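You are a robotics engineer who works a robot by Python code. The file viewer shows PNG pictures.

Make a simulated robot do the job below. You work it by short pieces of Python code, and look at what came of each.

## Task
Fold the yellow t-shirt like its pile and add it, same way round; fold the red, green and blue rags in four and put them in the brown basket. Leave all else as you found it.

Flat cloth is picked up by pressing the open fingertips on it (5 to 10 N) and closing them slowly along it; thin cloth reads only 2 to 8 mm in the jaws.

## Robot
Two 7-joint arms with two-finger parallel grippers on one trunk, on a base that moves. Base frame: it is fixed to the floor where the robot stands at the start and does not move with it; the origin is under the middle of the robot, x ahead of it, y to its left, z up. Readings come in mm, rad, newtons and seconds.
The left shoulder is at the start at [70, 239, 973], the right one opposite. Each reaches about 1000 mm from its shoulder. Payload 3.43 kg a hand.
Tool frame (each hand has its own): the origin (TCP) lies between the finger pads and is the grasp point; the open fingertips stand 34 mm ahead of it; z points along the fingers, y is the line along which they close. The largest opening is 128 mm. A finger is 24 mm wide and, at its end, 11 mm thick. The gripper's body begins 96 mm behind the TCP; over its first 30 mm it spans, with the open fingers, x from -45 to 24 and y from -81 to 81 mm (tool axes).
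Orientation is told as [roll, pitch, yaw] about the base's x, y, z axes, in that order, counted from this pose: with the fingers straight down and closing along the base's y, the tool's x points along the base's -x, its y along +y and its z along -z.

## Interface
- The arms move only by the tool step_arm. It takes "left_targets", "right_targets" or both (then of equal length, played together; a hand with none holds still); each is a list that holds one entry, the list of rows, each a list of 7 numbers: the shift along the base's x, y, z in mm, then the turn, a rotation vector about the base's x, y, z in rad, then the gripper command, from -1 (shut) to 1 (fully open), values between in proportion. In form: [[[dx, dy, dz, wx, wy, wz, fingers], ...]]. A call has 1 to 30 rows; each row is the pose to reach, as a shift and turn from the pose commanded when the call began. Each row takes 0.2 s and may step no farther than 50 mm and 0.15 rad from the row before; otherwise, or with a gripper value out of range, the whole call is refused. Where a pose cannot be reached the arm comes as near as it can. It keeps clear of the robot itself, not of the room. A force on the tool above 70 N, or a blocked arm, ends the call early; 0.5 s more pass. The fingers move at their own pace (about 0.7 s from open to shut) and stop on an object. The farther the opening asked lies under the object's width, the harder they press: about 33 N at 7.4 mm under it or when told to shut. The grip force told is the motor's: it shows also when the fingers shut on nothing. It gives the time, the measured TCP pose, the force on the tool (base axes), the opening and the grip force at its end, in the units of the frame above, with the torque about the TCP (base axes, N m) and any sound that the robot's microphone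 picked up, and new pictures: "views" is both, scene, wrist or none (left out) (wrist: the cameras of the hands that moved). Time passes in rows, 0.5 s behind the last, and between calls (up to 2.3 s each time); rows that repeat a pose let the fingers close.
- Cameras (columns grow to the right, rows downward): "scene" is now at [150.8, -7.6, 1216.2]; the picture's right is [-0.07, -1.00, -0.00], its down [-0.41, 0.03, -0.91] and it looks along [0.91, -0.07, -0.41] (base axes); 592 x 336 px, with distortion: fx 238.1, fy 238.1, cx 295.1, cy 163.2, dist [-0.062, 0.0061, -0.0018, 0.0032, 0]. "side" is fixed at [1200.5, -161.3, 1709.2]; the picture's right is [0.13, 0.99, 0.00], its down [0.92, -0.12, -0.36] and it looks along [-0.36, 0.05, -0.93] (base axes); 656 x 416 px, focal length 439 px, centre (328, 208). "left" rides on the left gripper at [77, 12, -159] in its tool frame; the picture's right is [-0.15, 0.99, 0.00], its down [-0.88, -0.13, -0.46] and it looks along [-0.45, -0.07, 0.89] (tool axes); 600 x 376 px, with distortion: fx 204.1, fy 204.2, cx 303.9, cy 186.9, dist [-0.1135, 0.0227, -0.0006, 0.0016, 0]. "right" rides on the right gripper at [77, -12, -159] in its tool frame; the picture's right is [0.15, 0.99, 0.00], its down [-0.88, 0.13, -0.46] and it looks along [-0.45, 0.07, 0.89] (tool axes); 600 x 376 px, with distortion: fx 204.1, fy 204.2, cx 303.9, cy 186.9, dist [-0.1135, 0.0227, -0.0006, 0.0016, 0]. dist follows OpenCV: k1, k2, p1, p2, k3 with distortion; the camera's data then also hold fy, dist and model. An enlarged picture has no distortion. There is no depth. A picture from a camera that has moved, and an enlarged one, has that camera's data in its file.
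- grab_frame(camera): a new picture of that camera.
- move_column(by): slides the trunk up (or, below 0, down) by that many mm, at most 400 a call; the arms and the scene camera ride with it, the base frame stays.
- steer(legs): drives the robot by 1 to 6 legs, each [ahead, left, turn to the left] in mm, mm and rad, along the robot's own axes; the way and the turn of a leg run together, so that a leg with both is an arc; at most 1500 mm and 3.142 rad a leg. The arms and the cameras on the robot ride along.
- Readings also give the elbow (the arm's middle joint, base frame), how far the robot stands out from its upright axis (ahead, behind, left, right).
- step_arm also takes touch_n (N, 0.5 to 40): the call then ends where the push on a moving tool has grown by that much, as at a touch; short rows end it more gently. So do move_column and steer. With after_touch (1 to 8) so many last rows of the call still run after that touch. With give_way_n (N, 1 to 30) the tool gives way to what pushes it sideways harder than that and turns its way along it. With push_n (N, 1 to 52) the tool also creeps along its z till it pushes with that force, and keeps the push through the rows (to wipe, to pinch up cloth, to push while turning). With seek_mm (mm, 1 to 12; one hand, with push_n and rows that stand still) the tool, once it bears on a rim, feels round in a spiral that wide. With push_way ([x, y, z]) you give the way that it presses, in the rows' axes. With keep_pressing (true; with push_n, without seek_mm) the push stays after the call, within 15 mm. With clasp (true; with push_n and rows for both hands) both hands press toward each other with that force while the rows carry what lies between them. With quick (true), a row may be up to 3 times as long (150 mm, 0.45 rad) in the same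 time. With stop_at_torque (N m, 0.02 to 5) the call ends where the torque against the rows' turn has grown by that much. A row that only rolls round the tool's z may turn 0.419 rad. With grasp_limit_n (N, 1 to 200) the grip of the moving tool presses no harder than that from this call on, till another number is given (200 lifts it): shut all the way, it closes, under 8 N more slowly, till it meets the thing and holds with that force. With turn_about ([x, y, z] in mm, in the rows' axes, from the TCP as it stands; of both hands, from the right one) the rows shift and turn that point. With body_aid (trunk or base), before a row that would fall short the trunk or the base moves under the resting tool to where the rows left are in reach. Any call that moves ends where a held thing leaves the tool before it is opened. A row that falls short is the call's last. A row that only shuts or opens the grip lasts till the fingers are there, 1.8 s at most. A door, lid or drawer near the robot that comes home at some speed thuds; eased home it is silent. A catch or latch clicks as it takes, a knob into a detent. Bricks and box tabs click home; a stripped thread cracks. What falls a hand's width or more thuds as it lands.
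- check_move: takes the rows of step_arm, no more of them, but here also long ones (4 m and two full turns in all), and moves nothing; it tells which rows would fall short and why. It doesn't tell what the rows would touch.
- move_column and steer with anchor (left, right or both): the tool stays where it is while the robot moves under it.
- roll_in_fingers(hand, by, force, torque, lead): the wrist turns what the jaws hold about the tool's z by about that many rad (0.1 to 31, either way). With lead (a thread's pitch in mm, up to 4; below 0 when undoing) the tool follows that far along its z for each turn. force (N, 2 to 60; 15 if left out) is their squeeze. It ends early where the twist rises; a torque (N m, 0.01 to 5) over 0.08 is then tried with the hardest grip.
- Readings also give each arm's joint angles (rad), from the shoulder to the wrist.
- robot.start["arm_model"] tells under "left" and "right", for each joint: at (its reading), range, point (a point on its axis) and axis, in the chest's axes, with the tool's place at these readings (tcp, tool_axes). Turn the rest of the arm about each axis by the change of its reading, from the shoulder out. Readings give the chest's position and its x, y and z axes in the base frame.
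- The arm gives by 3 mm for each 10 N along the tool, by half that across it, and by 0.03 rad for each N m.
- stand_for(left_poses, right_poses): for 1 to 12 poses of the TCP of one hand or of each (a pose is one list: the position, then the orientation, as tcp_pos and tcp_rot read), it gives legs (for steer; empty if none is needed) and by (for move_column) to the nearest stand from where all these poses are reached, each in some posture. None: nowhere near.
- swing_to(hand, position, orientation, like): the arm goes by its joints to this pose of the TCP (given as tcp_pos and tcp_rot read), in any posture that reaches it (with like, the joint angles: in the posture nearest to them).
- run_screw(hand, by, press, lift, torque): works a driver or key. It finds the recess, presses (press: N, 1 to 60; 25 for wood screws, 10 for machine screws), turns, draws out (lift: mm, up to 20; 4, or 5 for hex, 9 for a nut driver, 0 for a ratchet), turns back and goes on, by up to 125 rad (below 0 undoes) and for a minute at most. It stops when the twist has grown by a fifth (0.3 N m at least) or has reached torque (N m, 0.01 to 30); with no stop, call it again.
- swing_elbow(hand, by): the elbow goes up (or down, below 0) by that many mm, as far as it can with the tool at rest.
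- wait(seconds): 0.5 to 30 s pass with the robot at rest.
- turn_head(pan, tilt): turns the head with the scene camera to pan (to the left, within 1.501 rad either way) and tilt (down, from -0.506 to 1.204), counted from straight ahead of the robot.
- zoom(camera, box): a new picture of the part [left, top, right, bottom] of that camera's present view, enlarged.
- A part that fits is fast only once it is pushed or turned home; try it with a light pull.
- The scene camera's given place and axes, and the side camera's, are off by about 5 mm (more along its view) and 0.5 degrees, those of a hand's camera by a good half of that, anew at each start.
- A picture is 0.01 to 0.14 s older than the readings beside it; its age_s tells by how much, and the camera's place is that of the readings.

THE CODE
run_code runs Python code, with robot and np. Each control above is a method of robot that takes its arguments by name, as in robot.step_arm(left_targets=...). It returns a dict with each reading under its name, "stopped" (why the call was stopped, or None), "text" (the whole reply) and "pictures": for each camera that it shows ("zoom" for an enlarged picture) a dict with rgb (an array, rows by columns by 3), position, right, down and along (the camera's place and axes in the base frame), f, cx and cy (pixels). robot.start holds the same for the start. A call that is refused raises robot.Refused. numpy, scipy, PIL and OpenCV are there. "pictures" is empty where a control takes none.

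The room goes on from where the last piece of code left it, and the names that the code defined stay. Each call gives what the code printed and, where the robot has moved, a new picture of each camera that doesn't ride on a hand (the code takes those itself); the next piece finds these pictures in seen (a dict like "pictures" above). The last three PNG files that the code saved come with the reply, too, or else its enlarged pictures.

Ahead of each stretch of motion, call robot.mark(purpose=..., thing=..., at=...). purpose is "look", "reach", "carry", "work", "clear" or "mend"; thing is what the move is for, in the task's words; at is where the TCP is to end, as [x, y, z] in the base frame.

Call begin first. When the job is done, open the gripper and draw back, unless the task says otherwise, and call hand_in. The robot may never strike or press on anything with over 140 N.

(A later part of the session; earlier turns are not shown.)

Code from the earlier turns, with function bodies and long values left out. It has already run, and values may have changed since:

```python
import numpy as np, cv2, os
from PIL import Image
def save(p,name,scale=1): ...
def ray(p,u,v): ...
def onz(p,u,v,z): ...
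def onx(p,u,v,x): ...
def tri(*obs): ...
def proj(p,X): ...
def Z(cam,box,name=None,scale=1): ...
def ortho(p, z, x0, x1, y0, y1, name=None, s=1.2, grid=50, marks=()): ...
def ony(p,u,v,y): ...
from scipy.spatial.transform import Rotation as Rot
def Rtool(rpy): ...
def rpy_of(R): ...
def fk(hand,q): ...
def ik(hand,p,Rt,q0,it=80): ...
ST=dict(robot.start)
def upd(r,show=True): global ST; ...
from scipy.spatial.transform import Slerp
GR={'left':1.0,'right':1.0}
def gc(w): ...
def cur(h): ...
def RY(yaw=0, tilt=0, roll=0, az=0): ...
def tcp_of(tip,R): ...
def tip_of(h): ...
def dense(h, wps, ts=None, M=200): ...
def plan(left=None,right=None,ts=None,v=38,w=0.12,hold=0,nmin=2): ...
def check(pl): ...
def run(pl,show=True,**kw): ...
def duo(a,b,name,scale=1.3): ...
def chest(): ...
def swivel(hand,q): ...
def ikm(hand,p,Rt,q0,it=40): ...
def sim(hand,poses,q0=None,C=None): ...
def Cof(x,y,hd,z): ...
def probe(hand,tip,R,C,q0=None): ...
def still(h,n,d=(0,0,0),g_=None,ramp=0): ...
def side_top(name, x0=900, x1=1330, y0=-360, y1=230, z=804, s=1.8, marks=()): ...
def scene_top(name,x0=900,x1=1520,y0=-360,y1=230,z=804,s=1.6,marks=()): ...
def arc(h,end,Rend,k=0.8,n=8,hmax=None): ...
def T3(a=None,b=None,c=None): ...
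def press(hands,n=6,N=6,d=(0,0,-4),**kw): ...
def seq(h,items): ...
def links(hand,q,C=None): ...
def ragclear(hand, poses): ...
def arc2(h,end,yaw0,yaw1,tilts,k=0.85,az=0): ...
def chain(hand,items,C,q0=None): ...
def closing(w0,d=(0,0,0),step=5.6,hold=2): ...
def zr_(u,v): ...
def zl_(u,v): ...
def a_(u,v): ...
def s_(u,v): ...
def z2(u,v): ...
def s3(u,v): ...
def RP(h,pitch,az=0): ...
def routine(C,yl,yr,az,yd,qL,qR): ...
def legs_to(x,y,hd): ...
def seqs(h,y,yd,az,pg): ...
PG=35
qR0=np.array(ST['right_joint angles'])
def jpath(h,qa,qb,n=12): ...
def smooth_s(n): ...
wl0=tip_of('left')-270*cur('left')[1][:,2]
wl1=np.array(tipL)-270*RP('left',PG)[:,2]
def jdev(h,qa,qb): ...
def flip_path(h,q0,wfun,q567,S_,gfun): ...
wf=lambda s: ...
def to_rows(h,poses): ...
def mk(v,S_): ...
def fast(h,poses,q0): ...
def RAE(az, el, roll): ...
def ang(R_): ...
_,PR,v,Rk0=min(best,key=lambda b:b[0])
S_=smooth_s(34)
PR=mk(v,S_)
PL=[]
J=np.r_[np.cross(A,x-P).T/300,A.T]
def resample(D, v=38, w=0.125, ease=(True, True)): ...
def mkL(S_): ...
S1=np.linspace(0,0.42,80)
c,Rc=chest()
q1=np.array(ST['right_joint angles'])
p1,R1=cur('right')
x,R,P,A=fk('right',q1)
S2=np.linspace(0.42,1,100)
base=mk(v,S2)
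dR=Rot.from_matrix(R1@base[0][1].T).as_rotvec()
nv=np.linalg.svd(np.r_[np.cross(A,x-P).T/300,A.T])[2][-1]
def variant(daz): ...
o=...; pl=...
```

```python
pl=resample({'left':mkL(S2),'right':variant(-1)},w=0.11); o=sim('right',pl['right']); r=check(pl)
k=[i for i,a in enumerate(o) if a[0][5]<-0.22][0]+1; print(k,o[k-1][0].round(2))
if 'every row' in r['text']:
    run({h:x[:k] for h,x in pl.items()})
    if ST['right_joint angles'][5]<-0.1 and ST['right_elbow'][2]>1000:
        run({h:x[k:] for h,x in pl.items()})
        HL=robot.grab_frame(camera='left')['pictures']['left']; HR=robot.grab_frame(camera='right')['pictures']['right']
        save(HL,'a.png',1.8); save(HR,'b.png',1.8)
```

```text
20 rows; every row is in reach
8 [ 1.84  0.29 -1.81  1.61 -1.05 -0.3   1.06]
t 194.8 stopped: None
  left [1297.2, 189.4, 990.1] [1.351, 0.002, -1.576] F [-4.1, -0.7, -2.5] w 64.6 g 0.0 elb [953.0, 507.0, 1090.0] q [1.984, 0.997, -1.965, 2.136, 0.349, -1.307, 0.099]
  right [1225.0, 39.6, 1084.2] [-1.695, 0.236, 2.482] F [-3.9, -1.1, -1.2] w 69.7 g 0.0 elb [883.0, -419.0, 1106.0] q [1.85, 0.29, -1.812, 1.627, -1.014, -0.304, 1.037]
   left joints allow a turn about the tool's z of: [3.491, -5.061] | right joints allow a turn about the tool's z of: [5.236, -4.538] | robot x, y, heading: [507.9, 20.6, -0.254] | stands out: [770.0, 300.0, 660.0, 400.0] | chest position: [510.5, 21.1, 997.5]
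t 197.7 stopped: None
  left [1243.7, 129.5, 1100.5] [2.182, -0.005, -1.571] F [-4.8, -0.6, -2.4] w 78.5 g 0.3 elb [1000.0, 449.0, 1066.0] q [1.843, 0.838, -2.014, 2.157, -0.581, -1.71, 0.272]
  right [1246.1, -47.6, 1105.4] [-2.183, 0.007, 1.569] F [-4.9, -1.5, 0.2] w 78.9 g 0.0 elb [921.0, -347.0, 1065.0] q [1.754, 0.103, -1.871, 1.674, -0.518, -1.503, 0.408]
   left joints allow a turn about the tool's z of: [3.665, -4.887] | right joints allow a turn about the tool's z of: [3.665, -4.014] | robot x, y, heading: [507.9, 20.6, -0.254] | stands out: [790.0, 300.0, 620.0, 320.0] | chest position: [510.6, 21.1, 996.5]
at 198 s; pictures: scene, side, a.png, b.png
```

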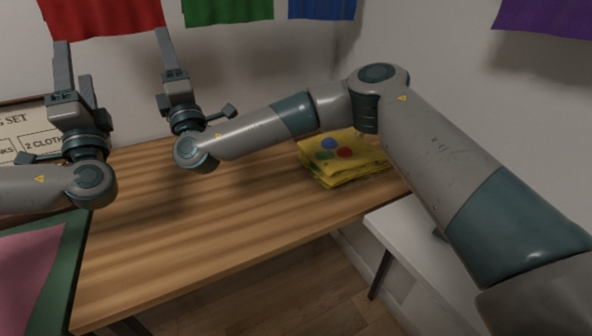

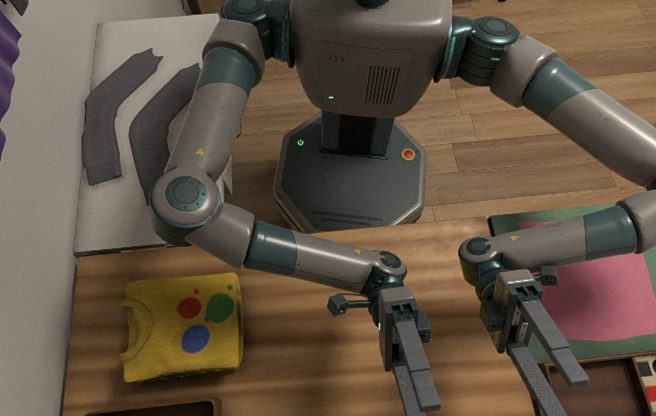

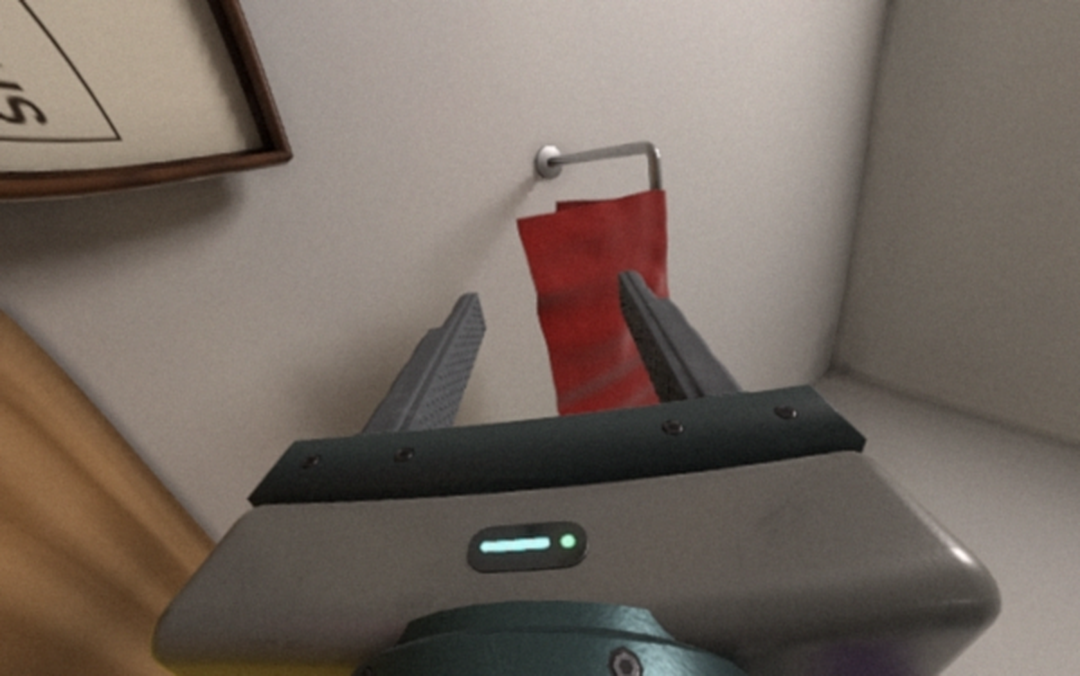

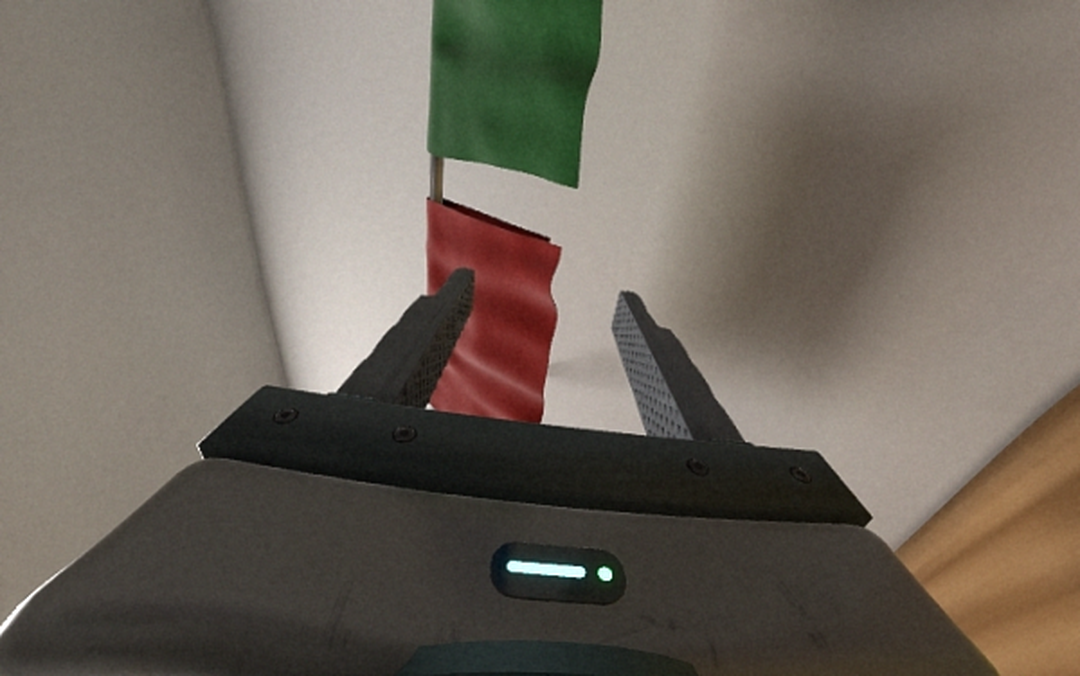

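```python
ZL=Z('left',[265,85,395,240],'a.png'); ZR=Z('right',[225,70,355,240],'b.png'); ZS=Z('scene',[20,0,200,70],'c.png')
for p in (ZL,ZR,ZS): print(p['rgb'].shape,p['f'],np.round(p['position']))
```

```text
(377, 600, 3) 475.5 [1107.  205. 1018.]
(377, 600, 3) 431.6 [1110. -125. 1023.]
(335, 592, 3) 651.6 [ 640.  -35. 1221.]
at 198 s; pictures: a.png, b.png, c.png
```

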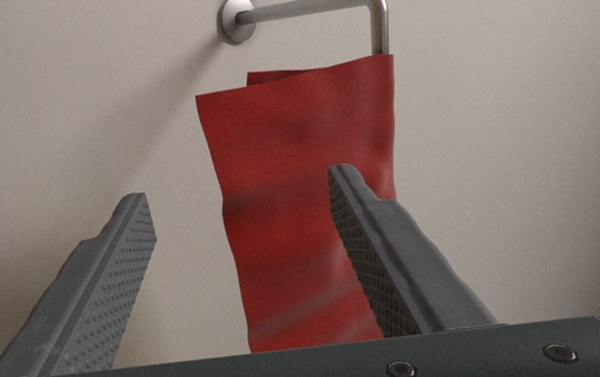

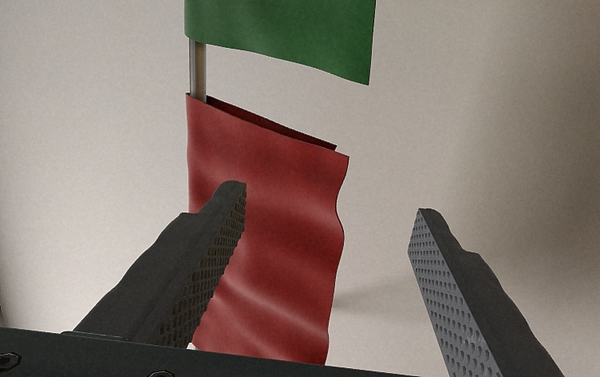

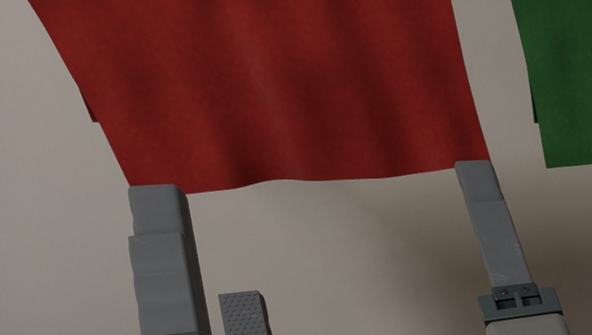

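```python
print('front L',tri((ZL,195.5,96.5),(ZS,135,198)))
print('front R',tri((ZR,350,156.5),(ZS,491,163)))
print('back L',tri((ZL,247,72),(ZS,91,122)))
print('green L',tri((ZR,370,84),(ZS,546,168)))
def mask(p,col):
    im=p['rgb'].astype(float); r_,g_,b_=im[...,0],im[...,1],im[...,2]
    if col=='red': return (r_>1.55*g_)&(r_>1.55*b_)&(r_>25)
    if col=='green': return (g_>1.15*r_)&(g_>1.15*b_)&(g_>18)
    if col=='blue': return (b_>1.3*r_)&(b_>1.15*g_)&(b_>25)
def low_edge(p,col,u0,u1):
    m=mask(p,col); U=np.arange(u0,u1); V=np.array([np.nonzero(m[:,u])[0].max()+0.5 for u in U]); return U,V
def edge3d(ph,side,col,v0,v1,ps,U,V,step=8):
    m=mask(ph,col); out=[]
    for v_ in range(v0,v1,step):
        nz=np.nonzero(m[v_])[0]
        if not len(nz): continue
        u_=nz.min()-0.5 if side=='left' else nz.max()+0.5
        o,d=ray(ph,u_,v_); xs=np.arange(1290,1400,0.25); X=o+np.outer((xs-o[0])/d[0],d); uv=proj(ps,X)
        out.append(X[np.argmin(np.abs(uv[:,1]-np.interp(uv[:,0],U,V)))])
    return np.array(out)
U,V=low_edge(ZS,'red',195,452); U=np.r_[135,U,491]; V=np.r_[198,V,163]
print(edge3d(ZL,'left','red',100,350,ZS,U,V,16).round())
print(edge3d(ZR,'right','red',160,360,ZS,U,V,14).round())
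for x_ in (1340,1350,1360): print('back R at x',x_,onx(ZR,336,146,x_).round())
# scene camera check on the fingertips
print(proj(ZS,tip_of('left')+np.array([0,0,0])+cur('left')[1][:,1]*(39.3+5)),proj(ZS,tip_of('right')-cur('right')[1][:,1]*(39.5+5)))
```

```text
front L (array([1346.16772926,  165.02931036, 1151.79674814]), [0.6, 0.6])
front R (array([1342.52246333,  -65.6920653 , 1162.79088576]), [3.8, 3.8])
back L (array([1358.7015796 ,  169.148512  , 1196.97863587]), [0.2, 0.2])
green L (array([1343.90024893, -108.38323244, 1158.04163216]), [2.9, 2.9])
[[1348.  162. 1152.]
 [1348.  153. 1152.]
 [1347.  144. 1153.]
 [1345.  135. 1154.]
 [1344.  125. 1154.]
 [1344.  115. 1155.]
 [1342.  105. 1156.]
 [1350.   92. 1158.]
 [1352.   79. 1159.]
 [1348.   69. 1159.]
 [1344.   59. 1158.]
 [1344.   47. 1158.]
 [1342.   35. 1158.]
 [1342.   22. 1158.]
 [1340.    9. 1158.]
 [1345.   -8. 1159.]]
[[ 1.346e+03 -5.900e+01  1.164e+03]
 [ 1.344e+03 -5.000e+01  1.163e+03]
 [ 1.339e+03 -4.200e+01  1.163e+03]
 [ 1.336e+03 -3.300e+01  1.162e+03]
 [ 1.339e+03 -2.300e+01  1.161e+03]
 [ 1.346e+03 -1.200e+01  1.159e+03]
 [ 1.349e+03 -1.000e+00  1.158e+03]
 [ 1.346e+03  9.000e+00  1.157e+03]
 [ 1.344e+03  2.000e+01  1.157e+03]
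 [ 1.346e+03  3.200e+01  1.158e+03]
 [ 1.347e+03  4.500e+01  1.158e+03]
 [ 1.347e+03  5.800e+01  1.158e+03]
 [ 1.351e+03  7.400e+01  1.159e+03]
 [ 1.355e+03  8.900e+01  1.158e+03]
 [ 1.352e+03  1.010e+02  1.156e+03]]
back R at x 1340 [1340.  -67. 1171.]
back R at x 1350 [1350.  -64. 1177.]
back R at x 1360 [1360.  -61. 1184.]
[156.31812304 207.38000617] [469.60455413 181.16778078]
at 198 s; pictures: none, as the robot has not moved
```

```python
def finger_pts(h,tip=None,R_=None,w=None):
    p,Rc_=cur(h); R_=Rc_ if R_ is None else R_; tip=tip_of(h) if tip is None else np.array(tip,float); w=ST[h+'_gripper_width'] if w is None else w
    return [np.array([tip+R_@[x,sg*(w/2+y),0] for x,y in((12,0),(12,11),(-12,11),(-12,0))]) for sg in(1,-1)]
def overlay(p,polys,name,scale=1.8,pts=()):
    im=cv2.resize(p['rgb'],None,fx=scale,fy=scale,interpolation=cv2.INTER_CUBIC)
    for P_ in polys: cv2.polylines(im,[np.round((proj(p,P_)+0.5)*scale-0.5).astype(np.int32)],True,(0,255,255),1)
    for X in pts: cv2.circle(im,tuple(int(a) for a in np.round((proj(p,X)+0.5)*scale-0.5)),3,(255,0,255),-1)
    Image.fromarray(im).save(name)
overlay(ZL,finger_pts('left'),'a.png'); overlay(ZR,finger_pts('right'),'b.png')
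ZS2=Z('scene',[20,0,200,102]); overlay(ZS2,finger_pts('left')+finger_pts('right'),'c.png')
```

```text
at 198 s; pictures: a.png, b.png, c.png
```

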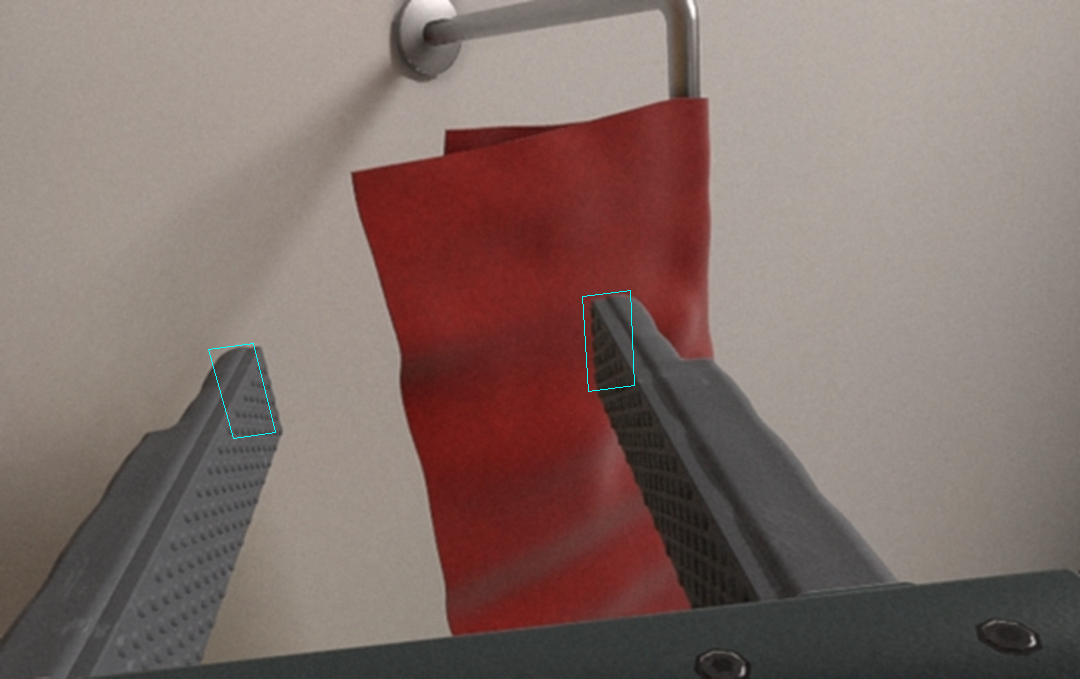

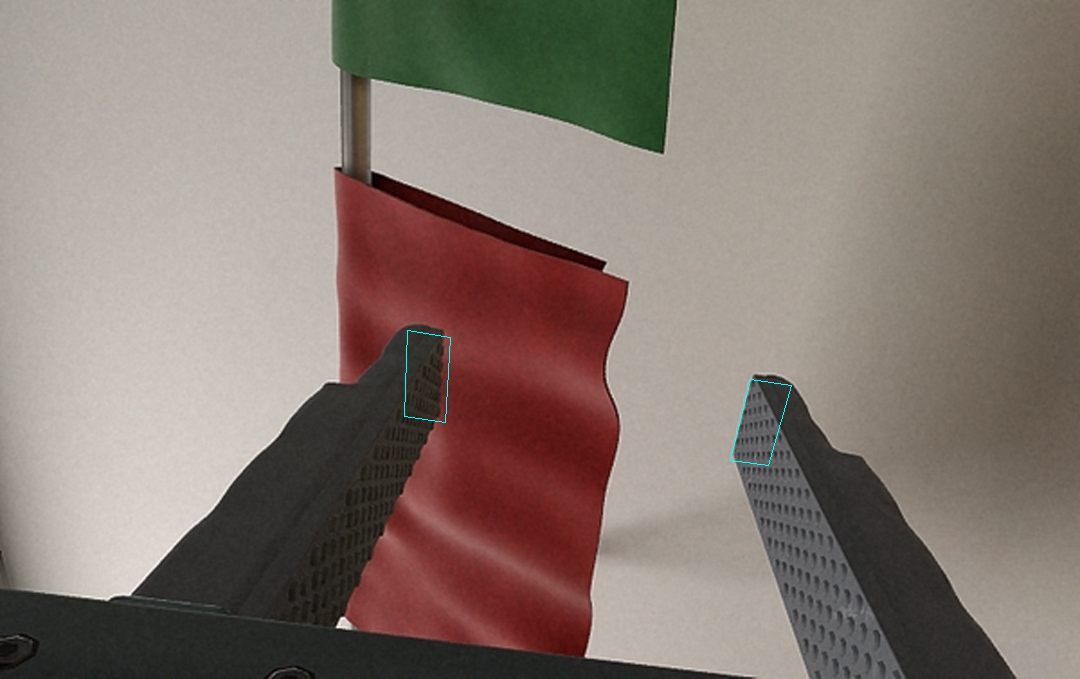

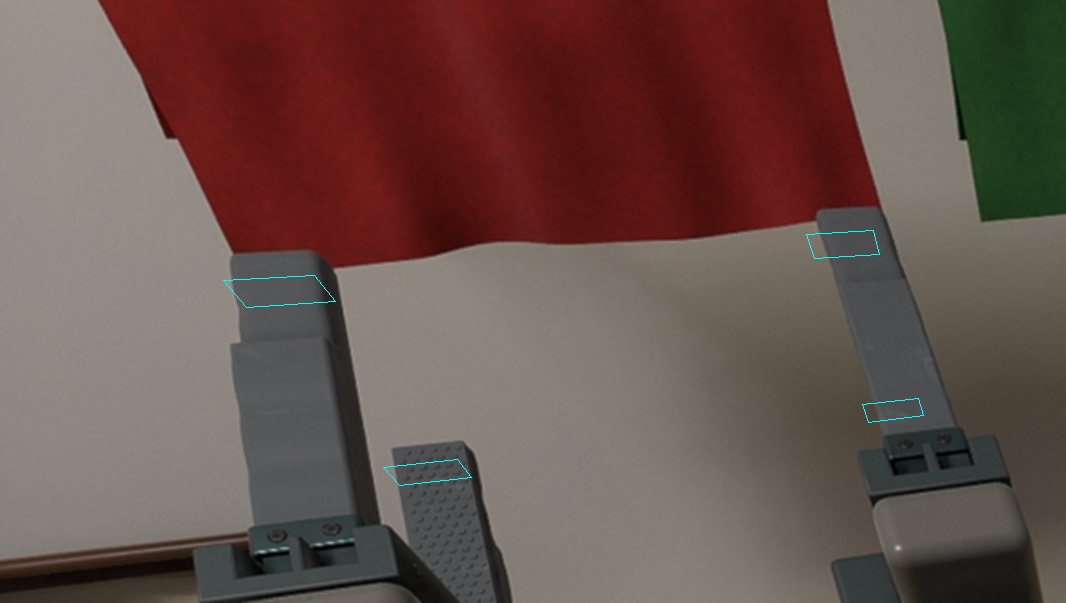

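```python
fl=finger_pts('left'); fr=finger_pts('right')
obs=[((fl[0][1]+fl[0][2])/2,(273,252)),((fl[1][0]+fl[1][3])/2,(429,444.5)),((fr[1][1]+fr[1][2])/2,(849,208.5))]
Dt=[];Do=[]
for X,(u_,v_) in obs:
    o,d=ray(ZS2,(u_+0.5)/1.8-0.5,(v_+0.5)/1.8-0.5); t_=(X-o)/np.linalg.norm(X-o); Dt.append(t_); Do.append(d); print((o+d*np.linalg.norm(X-o)-X).round(1))
Rfix=Rot.align_vectors(Dt+[np.cross(Do[0],Do[2])],Do+[np.cross(Do[0],Do[2])],weights=[1,2,1,0.5])[0]
B=np.array([ZS2['right'],ZS2['down'],ZS2['along']]).T; print(np.degrees(Rfix.as_rotvec()).round(2))
def camB(p): return np.array([p['right'],p['down'],p['along']],float).T
SC0=robot.grab_frame(camera='scene')['pictures']['scene']; RFIXC=camB(SC0).T@Rfix.as_matrix()@camB(SC0)
def fixs(p):
    B0=camB(robot.grab_frame(camera='scene')['pictures']['scene']); M=B0@RFIXC@B0.T; q_=dict(p)
    for k in('right','down','along'): q_[k]=(M@np.array(p[k],float)).tolist()
    return q_
ZSf=fixs(ZS)
print('front L',tri((ZL,195.5,96.5),(ZSf,135,198)))
print('front R',tri((ZR,350,156.5),(ZSf,491,163)))
print('back L',tri((ZL,247,72),(ZSf,91,122)))
print('green L',tri((ZR,370,84),(ZSf,546,168)))
print(edge3d(ZL,'left','red',100,350,ZSf,U,V,16).round().astype(int))
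print(edge3d(ZR,'right','red',160,360,ZSf,U,V,14).round().astype(int))
```

```text
[ 1.8 -4.1  7.3]
[ 2.4 -5.1  6. ]
[ 0.5 -5.8  7.9]
[0.23 0.65 0.42]
front L (array([1334.12499995,  167.36847076, 1145.37566941]), [1.0, 1.0])
front R (array([1335.69908273,  -63.79871169, 1156.96298831]), [0.3, 0.3])
back L (array([1347.73398825,  171.28237211, 1189.67164355]), [0.9, 0.9])
green L (array([1334.63893692, -105.64192639, 1151.570092  ]), [0.8, 0.8])
[[1337  164 1146]
 [1337  156 1146]
 [1336  147 1147]
 [1334  138 1147]
 [1332  129 1148]
 [1332  119 1149]
 [1331  110 1149]
 [1338   97 1151]
 [1340   86 1152]
 [1338   75 1153]
 [1333   66 1151]
 [1332   55 1151]
 [1331   43 1151]
 [1331   31 1151]
 [1329   19 1151]
 [1332    3 1152]]
[[1334  -62 1157]
 [1333  -54 1157]
 [1329  -45 1156]
 [1326  -37 1156]
 [1329  -27 1155]
 [1336  -17 1153]
 [1338   -6 1152]
 [1336    3 1151]
 [1333   13 1151]
 [1333   24 1151]
 [1336   37 1151]
 [1335   48 1151]
 [1336   61 1151]
 [1344   79 1152]
 [1344   93 1152]]
at 198 s; pictures: none, as the robot has not moved
```

```python
def nvec(h,R_): return R_[:,1]*(1 if h=='left' else -1)
def low2tip(h,low,R_,w): return np.array(low,float)+nvec(h,R_)*w/2
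def rag_in(E,Rg,w=72,dz={'left':10,'right':7},dx={'left':23,'right':20}):
    W={}
    for h in E:
        e=np.array(E[h],float); R_=Rg[h]; zz=R_[:,2]; sy=zz[1]/zz[0]
        f=lambda a,b: low2tip(h,e+[a,a*sy,b],R_,w)
        W[h]=[(f(-2,-19),R_,w),(f(dx[h]-2,-4),R_,w),(f(dx[h],dz[h]),R_,w)]
    return W
E={'left':(1335,145,1147),'right':(1330,-43,1156)}; Rg={h:RP(h,PG) for h in E}
W=rag_in(E,Rg)
for h in W: print(h,tip_of(h).round(),[w_[0].round() for w_ in W[h]])
robot.mark(purpose='reach',thing='red rag',at=tcp_of(W['right'][-1][0],Rg['right']).round().tolist())
pl=plan(**W,ts=[0.45,0.8,1],v=14); r=check(pl)
r=run(pl)
ZL=Z('left',[235,60,405,220],'a.png',1.6); ZR=Z('right',[205,60,375,220],'b.png',1.6); ZS=Z('scene',[20,0,200,102],'c.png',1.6)
```

```text
left [1272.  130. 1120.] [array([1312.,  145., 1157.]), array([1335.,  145., 1172.]), array([1337.,  145., 1186.])]
right [1274.  -48. 1125.] [array([1307.,  -43., 1166.]), array([1327.,  -43., 1181.]), array([1329.,  -43., 1192.])]
10 rows; every row is in reach
t 200.1 stopped: None
  left [1310.6, 145.7, 1166.2] [2.187, 0.002, -1.571] F [-5.5, -0.1, -1.6] w 73.4 g 0.0 elb [990.0, 454.0, 1096.0] q [1.939, 0.846, -1.981, 1.951, -0.487, -1.466, 0.33]
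  right [1301.3, -42.7, 1173.4] [-2.18, -0.004, 1.567] F [-5.9, -1.0, -0.1] w 71.7 g 0.2 elb [922.0, -323.0, 1094.0] q [1.813, 0.049, -1.803, 1.449, -0.443, -1.307, 0.44]
   left joints allow a turn about the tool's z of: [3.665, -5.236] | right joints allow a turn about the tool's z of: [3.665, -4.014] | robot x, y, heading: [507.9, 20.6, -0.254] | stands out: [840.0, 300.0, 620.0, 310.0] | chest position: [510.8, 21.3, 997.6]
at 200 s; pictures: scene, side, a.png, b.png, c.png
```

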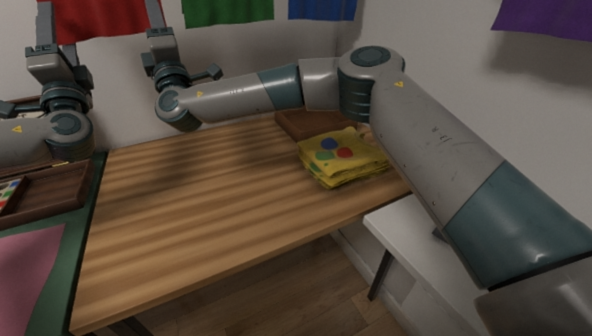

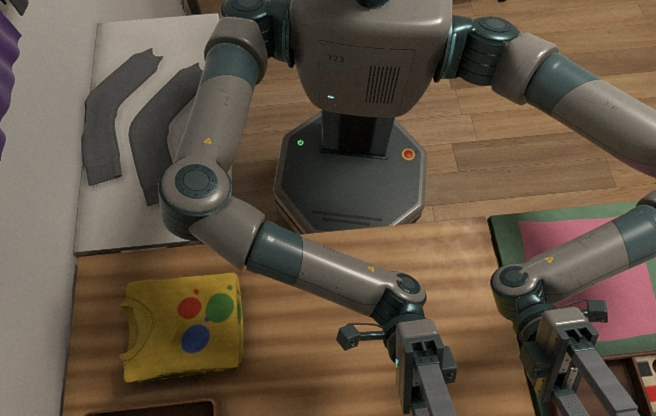

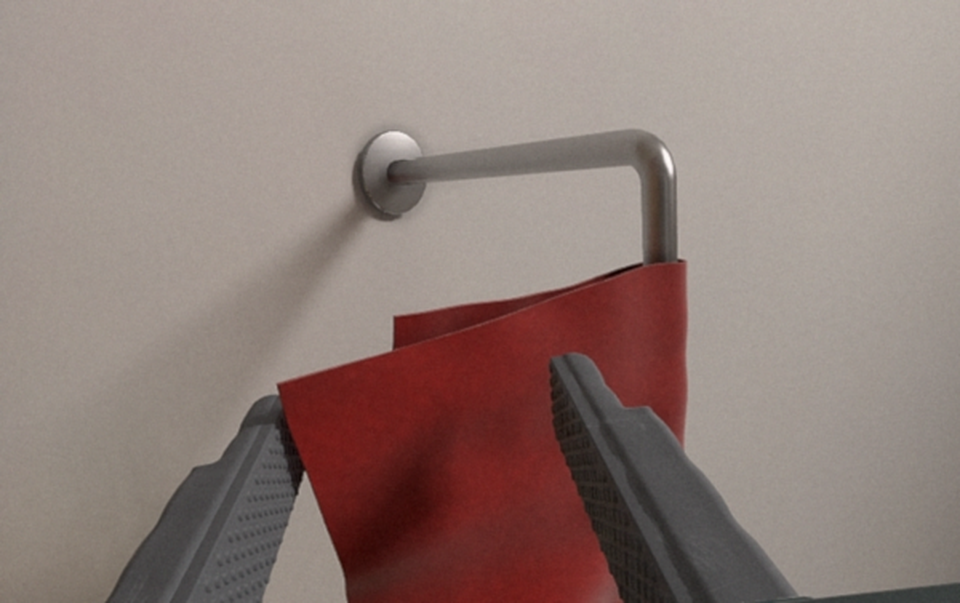

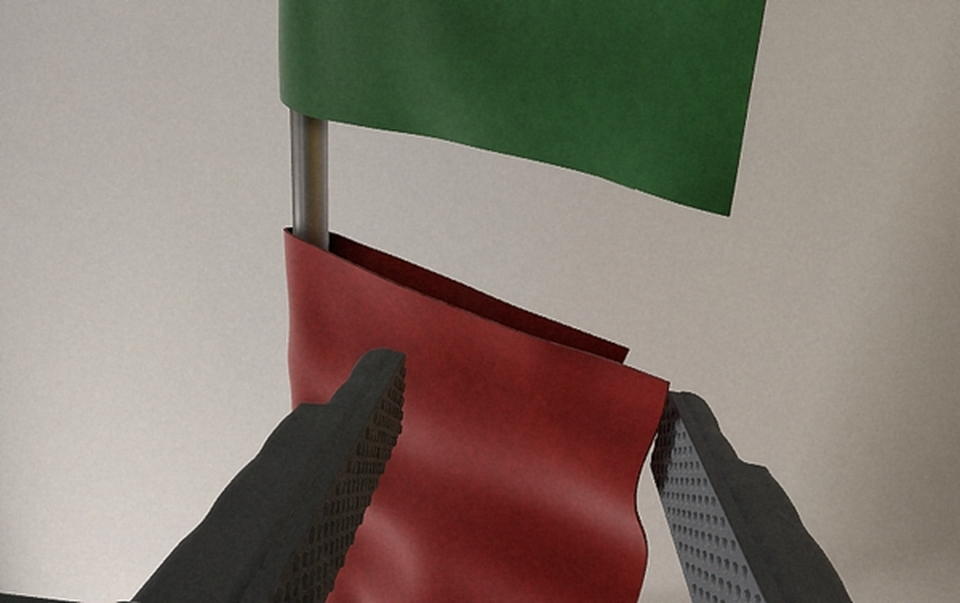

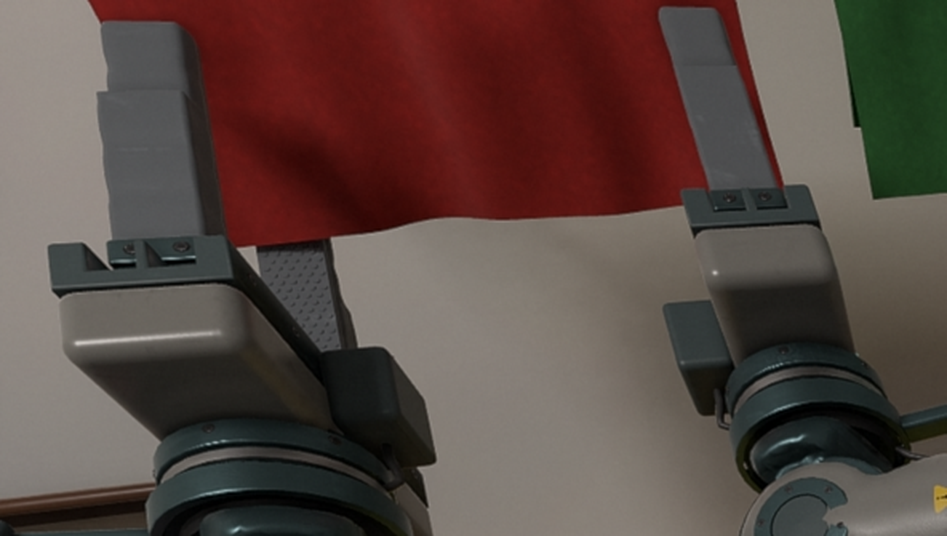

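```python
print(proj(ZL,(1334,167.4,1145.4))*1.6,proj(ZR,(1335.7,-63.8,1157))*1.6,proj(ZL,(1347.7,171.3,1189.7))*1.6,proj(ZR,(1351,-64,1178))*1.6)
def rag_close(E,Rg,end=(-7,24)):
    out={}; ws=[62,50,38,26,15,6,0,0,0]
    for h in E:
        e=np.array(E[h],float); R_=Rg[h]; w0_=ST[h+'_gripper_width']; low0=tip_of(h)-nvec(h,R_)*w0_/2
        low1=e+[end[0],0,end[1]]; low1[1]=low0[1]; it=[]
        for w_ in ws:
            s=min(1,(w0_-w_)/(w0_-12)); low=low0+(low1-low0)*np.array([s**0.8,s,s**1.15]); it.append((low2tip(h,low,R_,w_),R_,w_))
        out[h]=seq(h,it)
    return out
r=run(rag_close(E,Rg))
ZL=Z('left',[235,60,405,220],'a.png',1.6); ZR=Z('right',[205,60,375,220],'b.png',1.6)
```

```text
[277.54478268 388.3125033 ] [670.77756216 381.5422353 ] [394.61796679 316.89594341] [627.90760716 348.99357435]
t 202.0 stopped: None
  left [1299.9, 145.9, 1152.0] [2.175, 0.002, -1.571] F [-5.1, -0.2, -0.8] w 2.0 g 33.2 elb [990.0, 458.0, 1089.0] q [1.918, 0.859, -1.977, 1.995, -0.497, -1.497, 0.316]
  right [1295.5, -43.3, 1160.5] [-2.18, 0.002, 1.574] F [-5.1, -1.3, 0.6] w 2.0 g 33.1 elb [922.0, -328.0, 1087.0] q [1.796, 0.061, -1.81, 1.478, -0.466, -1.325, 0.436]
   left joints allow a turn about the tool's z of: [3.665, -5.236] | right joints allow a turn about the tool's z of: [3.665, -4.014] | robot x, y, heading: [507.9, 20.6, -0.254] | stands out: [820.0, 300.0, 630.0, 310.0] | chest position: [510.8, 21.3, 997.6]
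at 202 s; pictures: scene, side, a.png, b.png
```

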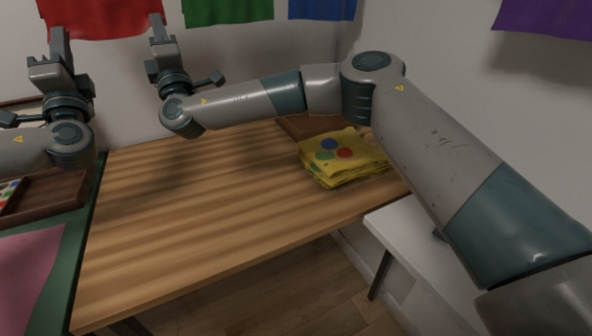

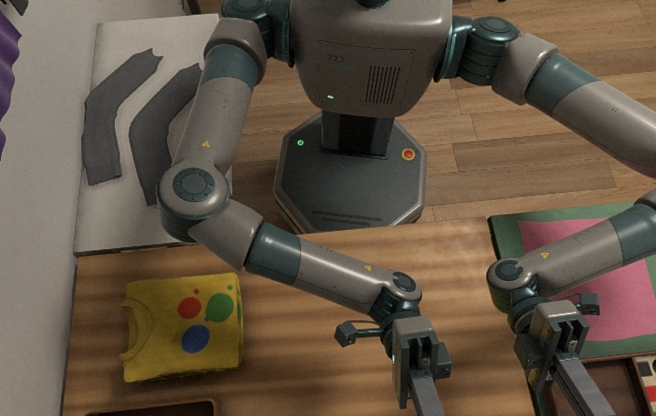

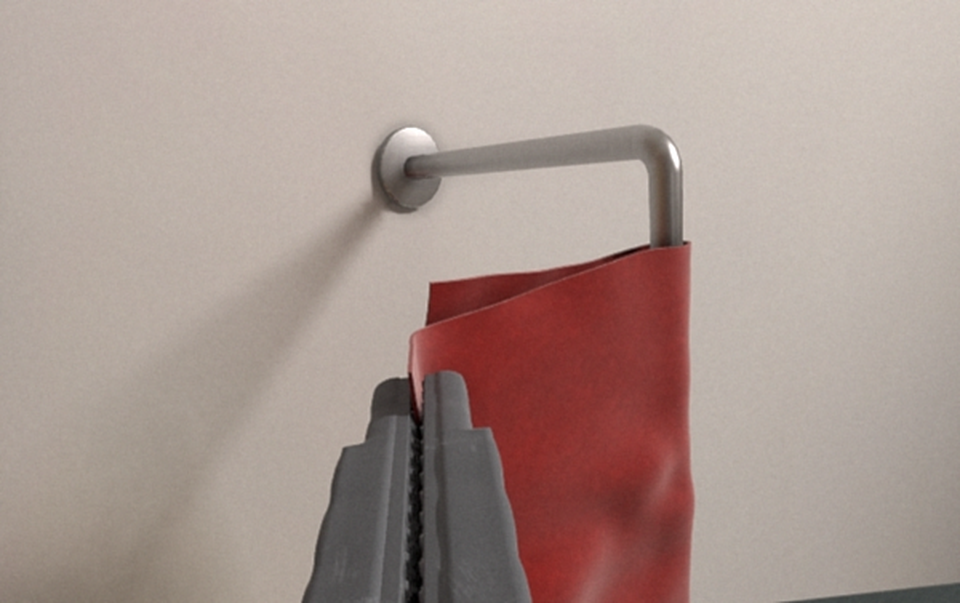

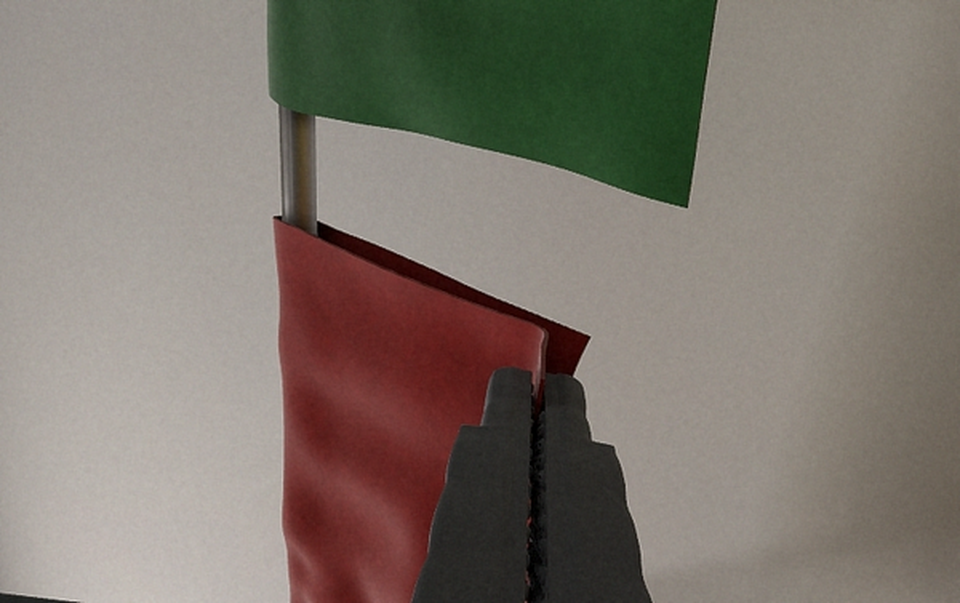

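```python
GR['left']=GR['right']=-1.0
robot.mark(purpose='carry',thing='red rag',at=[1150,-44,1105])
tl,tr=tip_of('left'),tip_of('right')
W={'left':[((1250,146,1150),RP('left',20),None),((1180,146.5,1100),RP('left',-8),None)],
   'right':[((1250,-44,1152),RP('right',20),None),((1180,-44.5,1100),RP('right',-8),None)]}
pl=plan(**W,v=22,hold=3); r=check(pl)
for h in pl: o=sim(h,pl[h]); print(h,o[-1][0].round(2),o[-1][3].round())
if 'every row' in r['text']:
    r=run(pl)
    ZS=Z('scene',[30,20,300,250],'c.png',1.6)
    duo(robot.grab_frame(camera='left')['pictures']['left'],robot.grab_frame(camera='right')['pictures']['right'],'a.png',1.2)
```

```text
13 rows; every row is in reach
left [ 2.44  0.84 -2.09  2.47  0.65 -1.62  0.31] [ 914.  474. 1222.]
right [ 1.95  0.21 -1.55  2.05  0.51 -1.56  0.09] [ 884. -381. 1155.]
t 204.7 stopped: None
  left [1145.6, 146.5, 1104.9] [1.438, 0.002, -1.573] F [-3.9, -0.9, -2.3] w 2.0 g 32.5 elb [951.0, 482.0, 1152.0] q [2.145, 0.909, -1.719, 2.487, 0.609, -1.77, 0.11]
  right [1145.9, -44.6, 1105.1] [-1.436, -0.003, 1.573] F [-3.1, -0.8, 0.6] w 2.0 g 32.6 elb [881.0, -382.0, 1160.0] q [1.958, 0.208, -1.564, 2.061, 0.508, -1.567, 0.103]
   left joints allow a turn about the tool's z of: [3.665, -3.316] | right joints allow a turn about the tool's z of: [3.665, -3.491] | robot x, y, heading: [507.9, 20.6, -0.254] | stands out: [670.0, 300.0, 630.0, 360.0] | chest position: [509.9, 21.2, 998.3]
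at 205 s; pictures: scene, side, c.png, a.png
```

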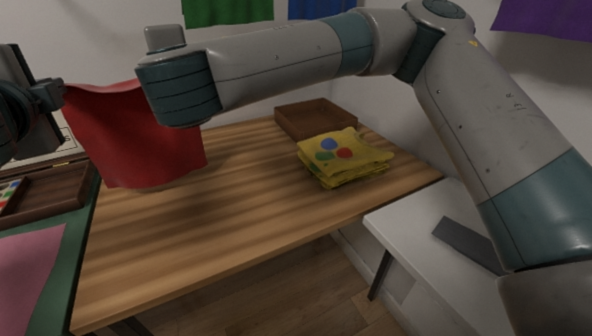

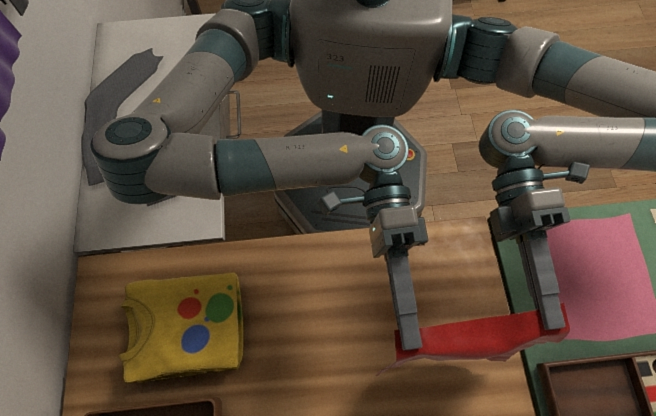

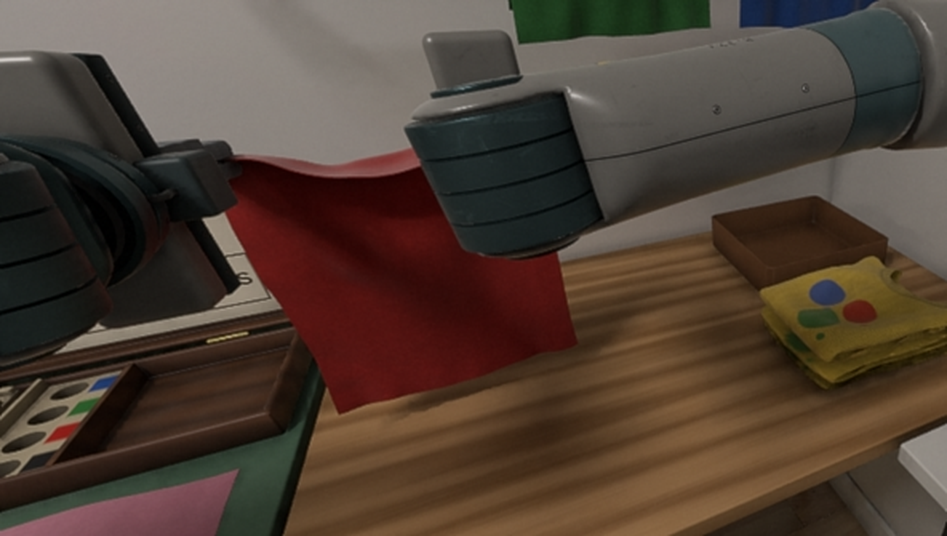

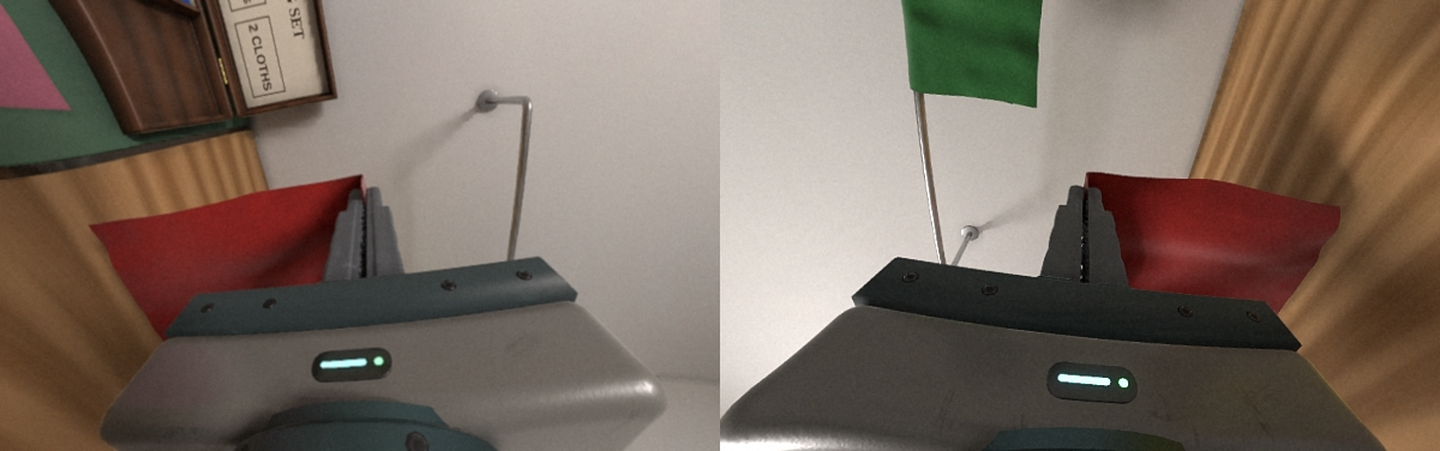

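```python
HL=robot.grab_frame(camera='left')['pictures']['left']; HR=robot.grab_frame(camera='right')['pictures']['right']
ZSf=fixs(Z('scene',[50,60,230,200],'c.png',1.6))
def extreme(p,col,dirv):
    m=mask(p,col).astype(np.uint8); n_,lab,st,_=cv2.connectedComponentsWithStats(m); k=1+np.argmax(st[1:,4]); vv,uu=np.nonzero(lab==k); i=np.argmax(uu*dirv[0]+vv*dirv[1]); return float(uu[i]),float(vv[i])
ZL=Z('left',[40,130,200,260],'a.png',1.4); ZR=Z('right',[400,120,560,250],'b.png',1.4)
ZT=Z('side',[380,290,590,390],'d.png',1.6)
```

```text
at 209 s; pictures: a.png, b.png, d.png
```

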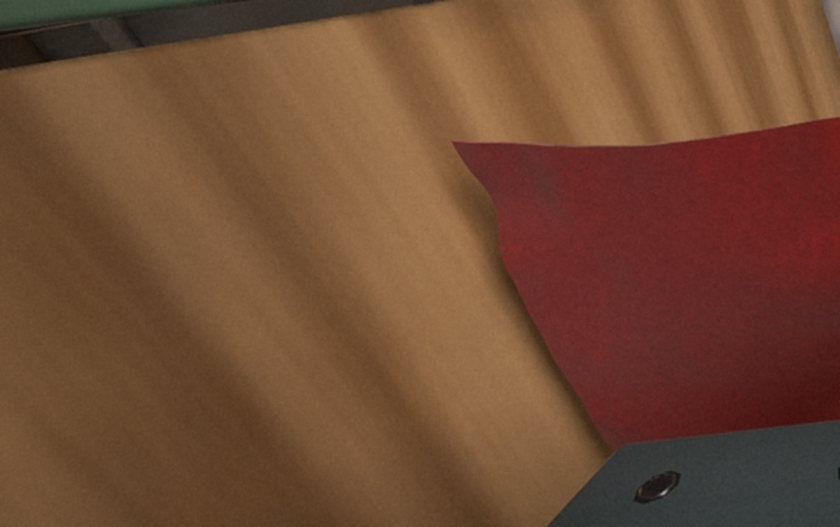

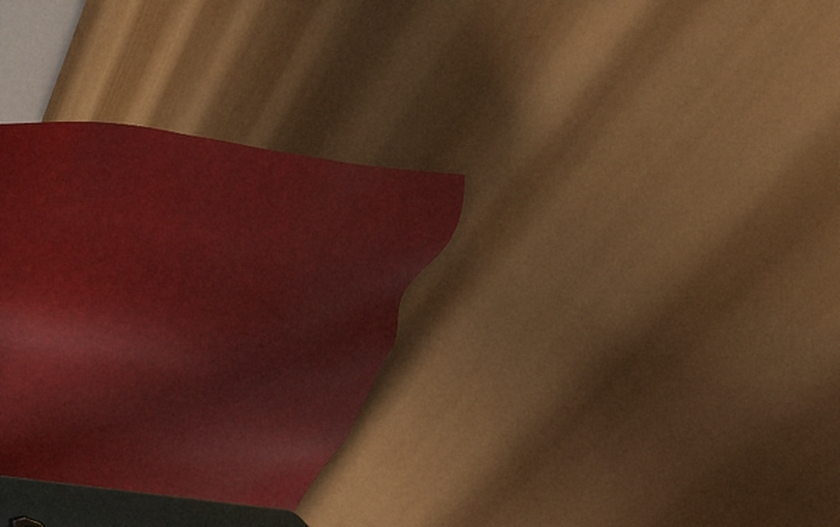

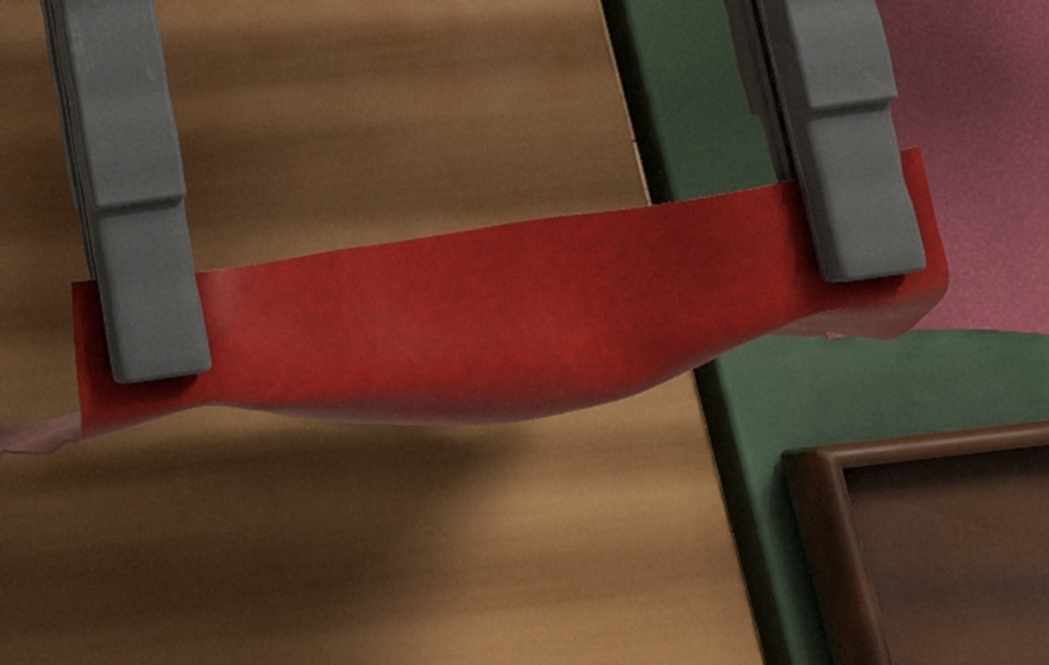

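```python
cl=extreme(ZSf,'red',(-0.5,1)); cr=extreme(ZSf,'red',(1,0.6)); print(cl,cr)
print('L',tri((ZL,453/1.4,141/1.4),(ZSf,*cl))); print('R',tri((ZR,464/1.4,175/1.4),(ZSf,*cr)))
zt=1102
for nm,(u_,v_) in dict(Rc=(72,282),Lc=(918,148),Rt1=(115,383),Rt2=(210,373),Lt1=(830,281),Lt2=(925,270),Rbend=(82,438),Lbend=(945,290)).items():
    print(nm,onz(ZT,u_/1.6,v_/1.6,zt+(9 if 't' in nm else 0)).round())
print(tip_of('left'),tip_of('right'))
overlay(ZSf,[],'c.png',1.6)
```

```text
(224.0, 329.0) (474.0, 258.0)
L (array([1193.67089229,  175.58464049,  838.0336572 ]), [8.2, 8.2])
R (array([1200.46838746,  -72.89668123,  826.09288171]), [0.2, 0.2])
Rc [1153.  -65. 1102.]
Lc [1148.  171. 1102.]
Rt1 [1180.  -60. 1111.]
Rt2 [1181.  -35. 1111.]
Lt1 [1179.  132. 1111.]
Lt2 [1180.  158. 1111.]
Rbend [1192.  -70. 1102.]
Lbend [1185.  166. 1102.]
[1179.30058563  146.43473845 1100.39819265] [1179.59146457  -44.51204726 1100.53081196]
at 209 s; pictures: c.png
```

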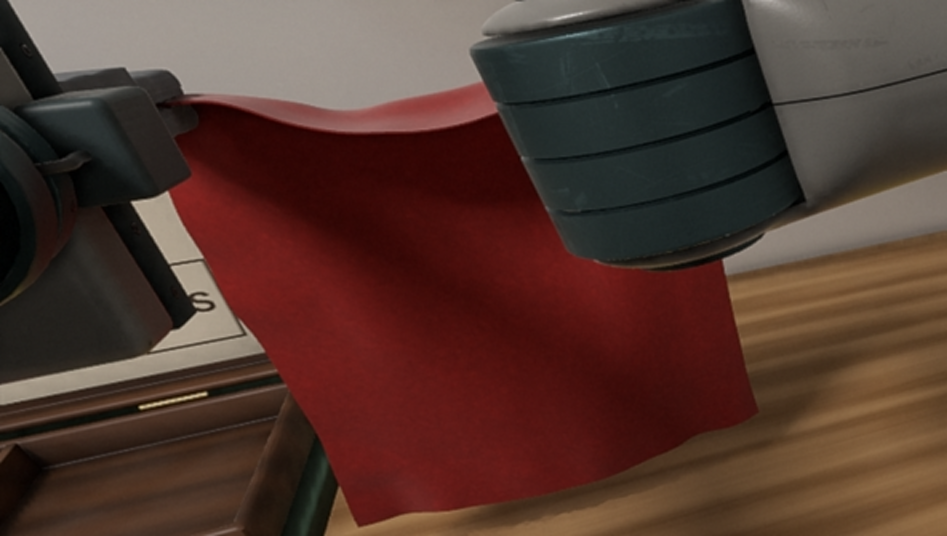

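```python
def two(pts,yl,yr,g_=None,dl=(0,0,0),dr=(0,0,0),az=(0,0)):
    return dict(left=[(np.array((x,yl,z))+dl,RP('left',p_,az[0]),g_) for x,z,p_ in pts],right=[(np.array((x,yr,z))+dr,RP('right',p_,az[1]),g_) for x,z,p_ in pts])
robot.mark(purpose='work',thing='red rag',at=[1297,-44,958])
pl=plan(**two([(1205,1075,-14),(1268,1012,-25),(1325,942,-35)],146.5,-44.5),ts=[0.2,0.6,1],v=18); r=check(pl)
if 'every row' in r['text']:
    r=run(pl)
    HL=robot.grab_frame(camera='left')['pictures']['left']; HR=robot.grab_frame(camera='right')['pictures']['right']; duo(HL,HR,'a.png',1.3)
    ST_=side_top('b.png',x0=1080,x1=1330,y0=-150,y1=230,z=802,s=2.4)
```

```text
14 rows; every row is in reach
t 212.7 stopped: None
  left [1296.9, 146.0, 961.3] [0.958, 0.002, -1.566] F [-2.7, -0.9, -1.2] w 2.0 g 33.1 elb [984.0, 463.0, 1100.0] q [1.943, 0.873, -1.785, 1.967, 0.864, -1.356, -0.126]
  right [1297.2, -44.3, 961.0] [-0.96, -0.002, 1.567] F [-1.6, -1.5, 0.9] w 2.0 g 32.5 elb [921.0, -332.0, 1085.0] q [1.778, 0.072, -1.59, 1.438, 0.869, -1.216, -0.288]
   left joints allow a turn about the tool's z of: [3.142, -4.887] | right joints allow a turn about the tool's z of: [4.189, -3.142] | robot x, y, heading: [507.9, 20.6, -0.254] | stands out: [820.0, 300.0, 630.0, 310.0] | chest position: [510.9, 21.3, 997.0]
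at 213 s; pictures: scene, side, a.png, b.png
```

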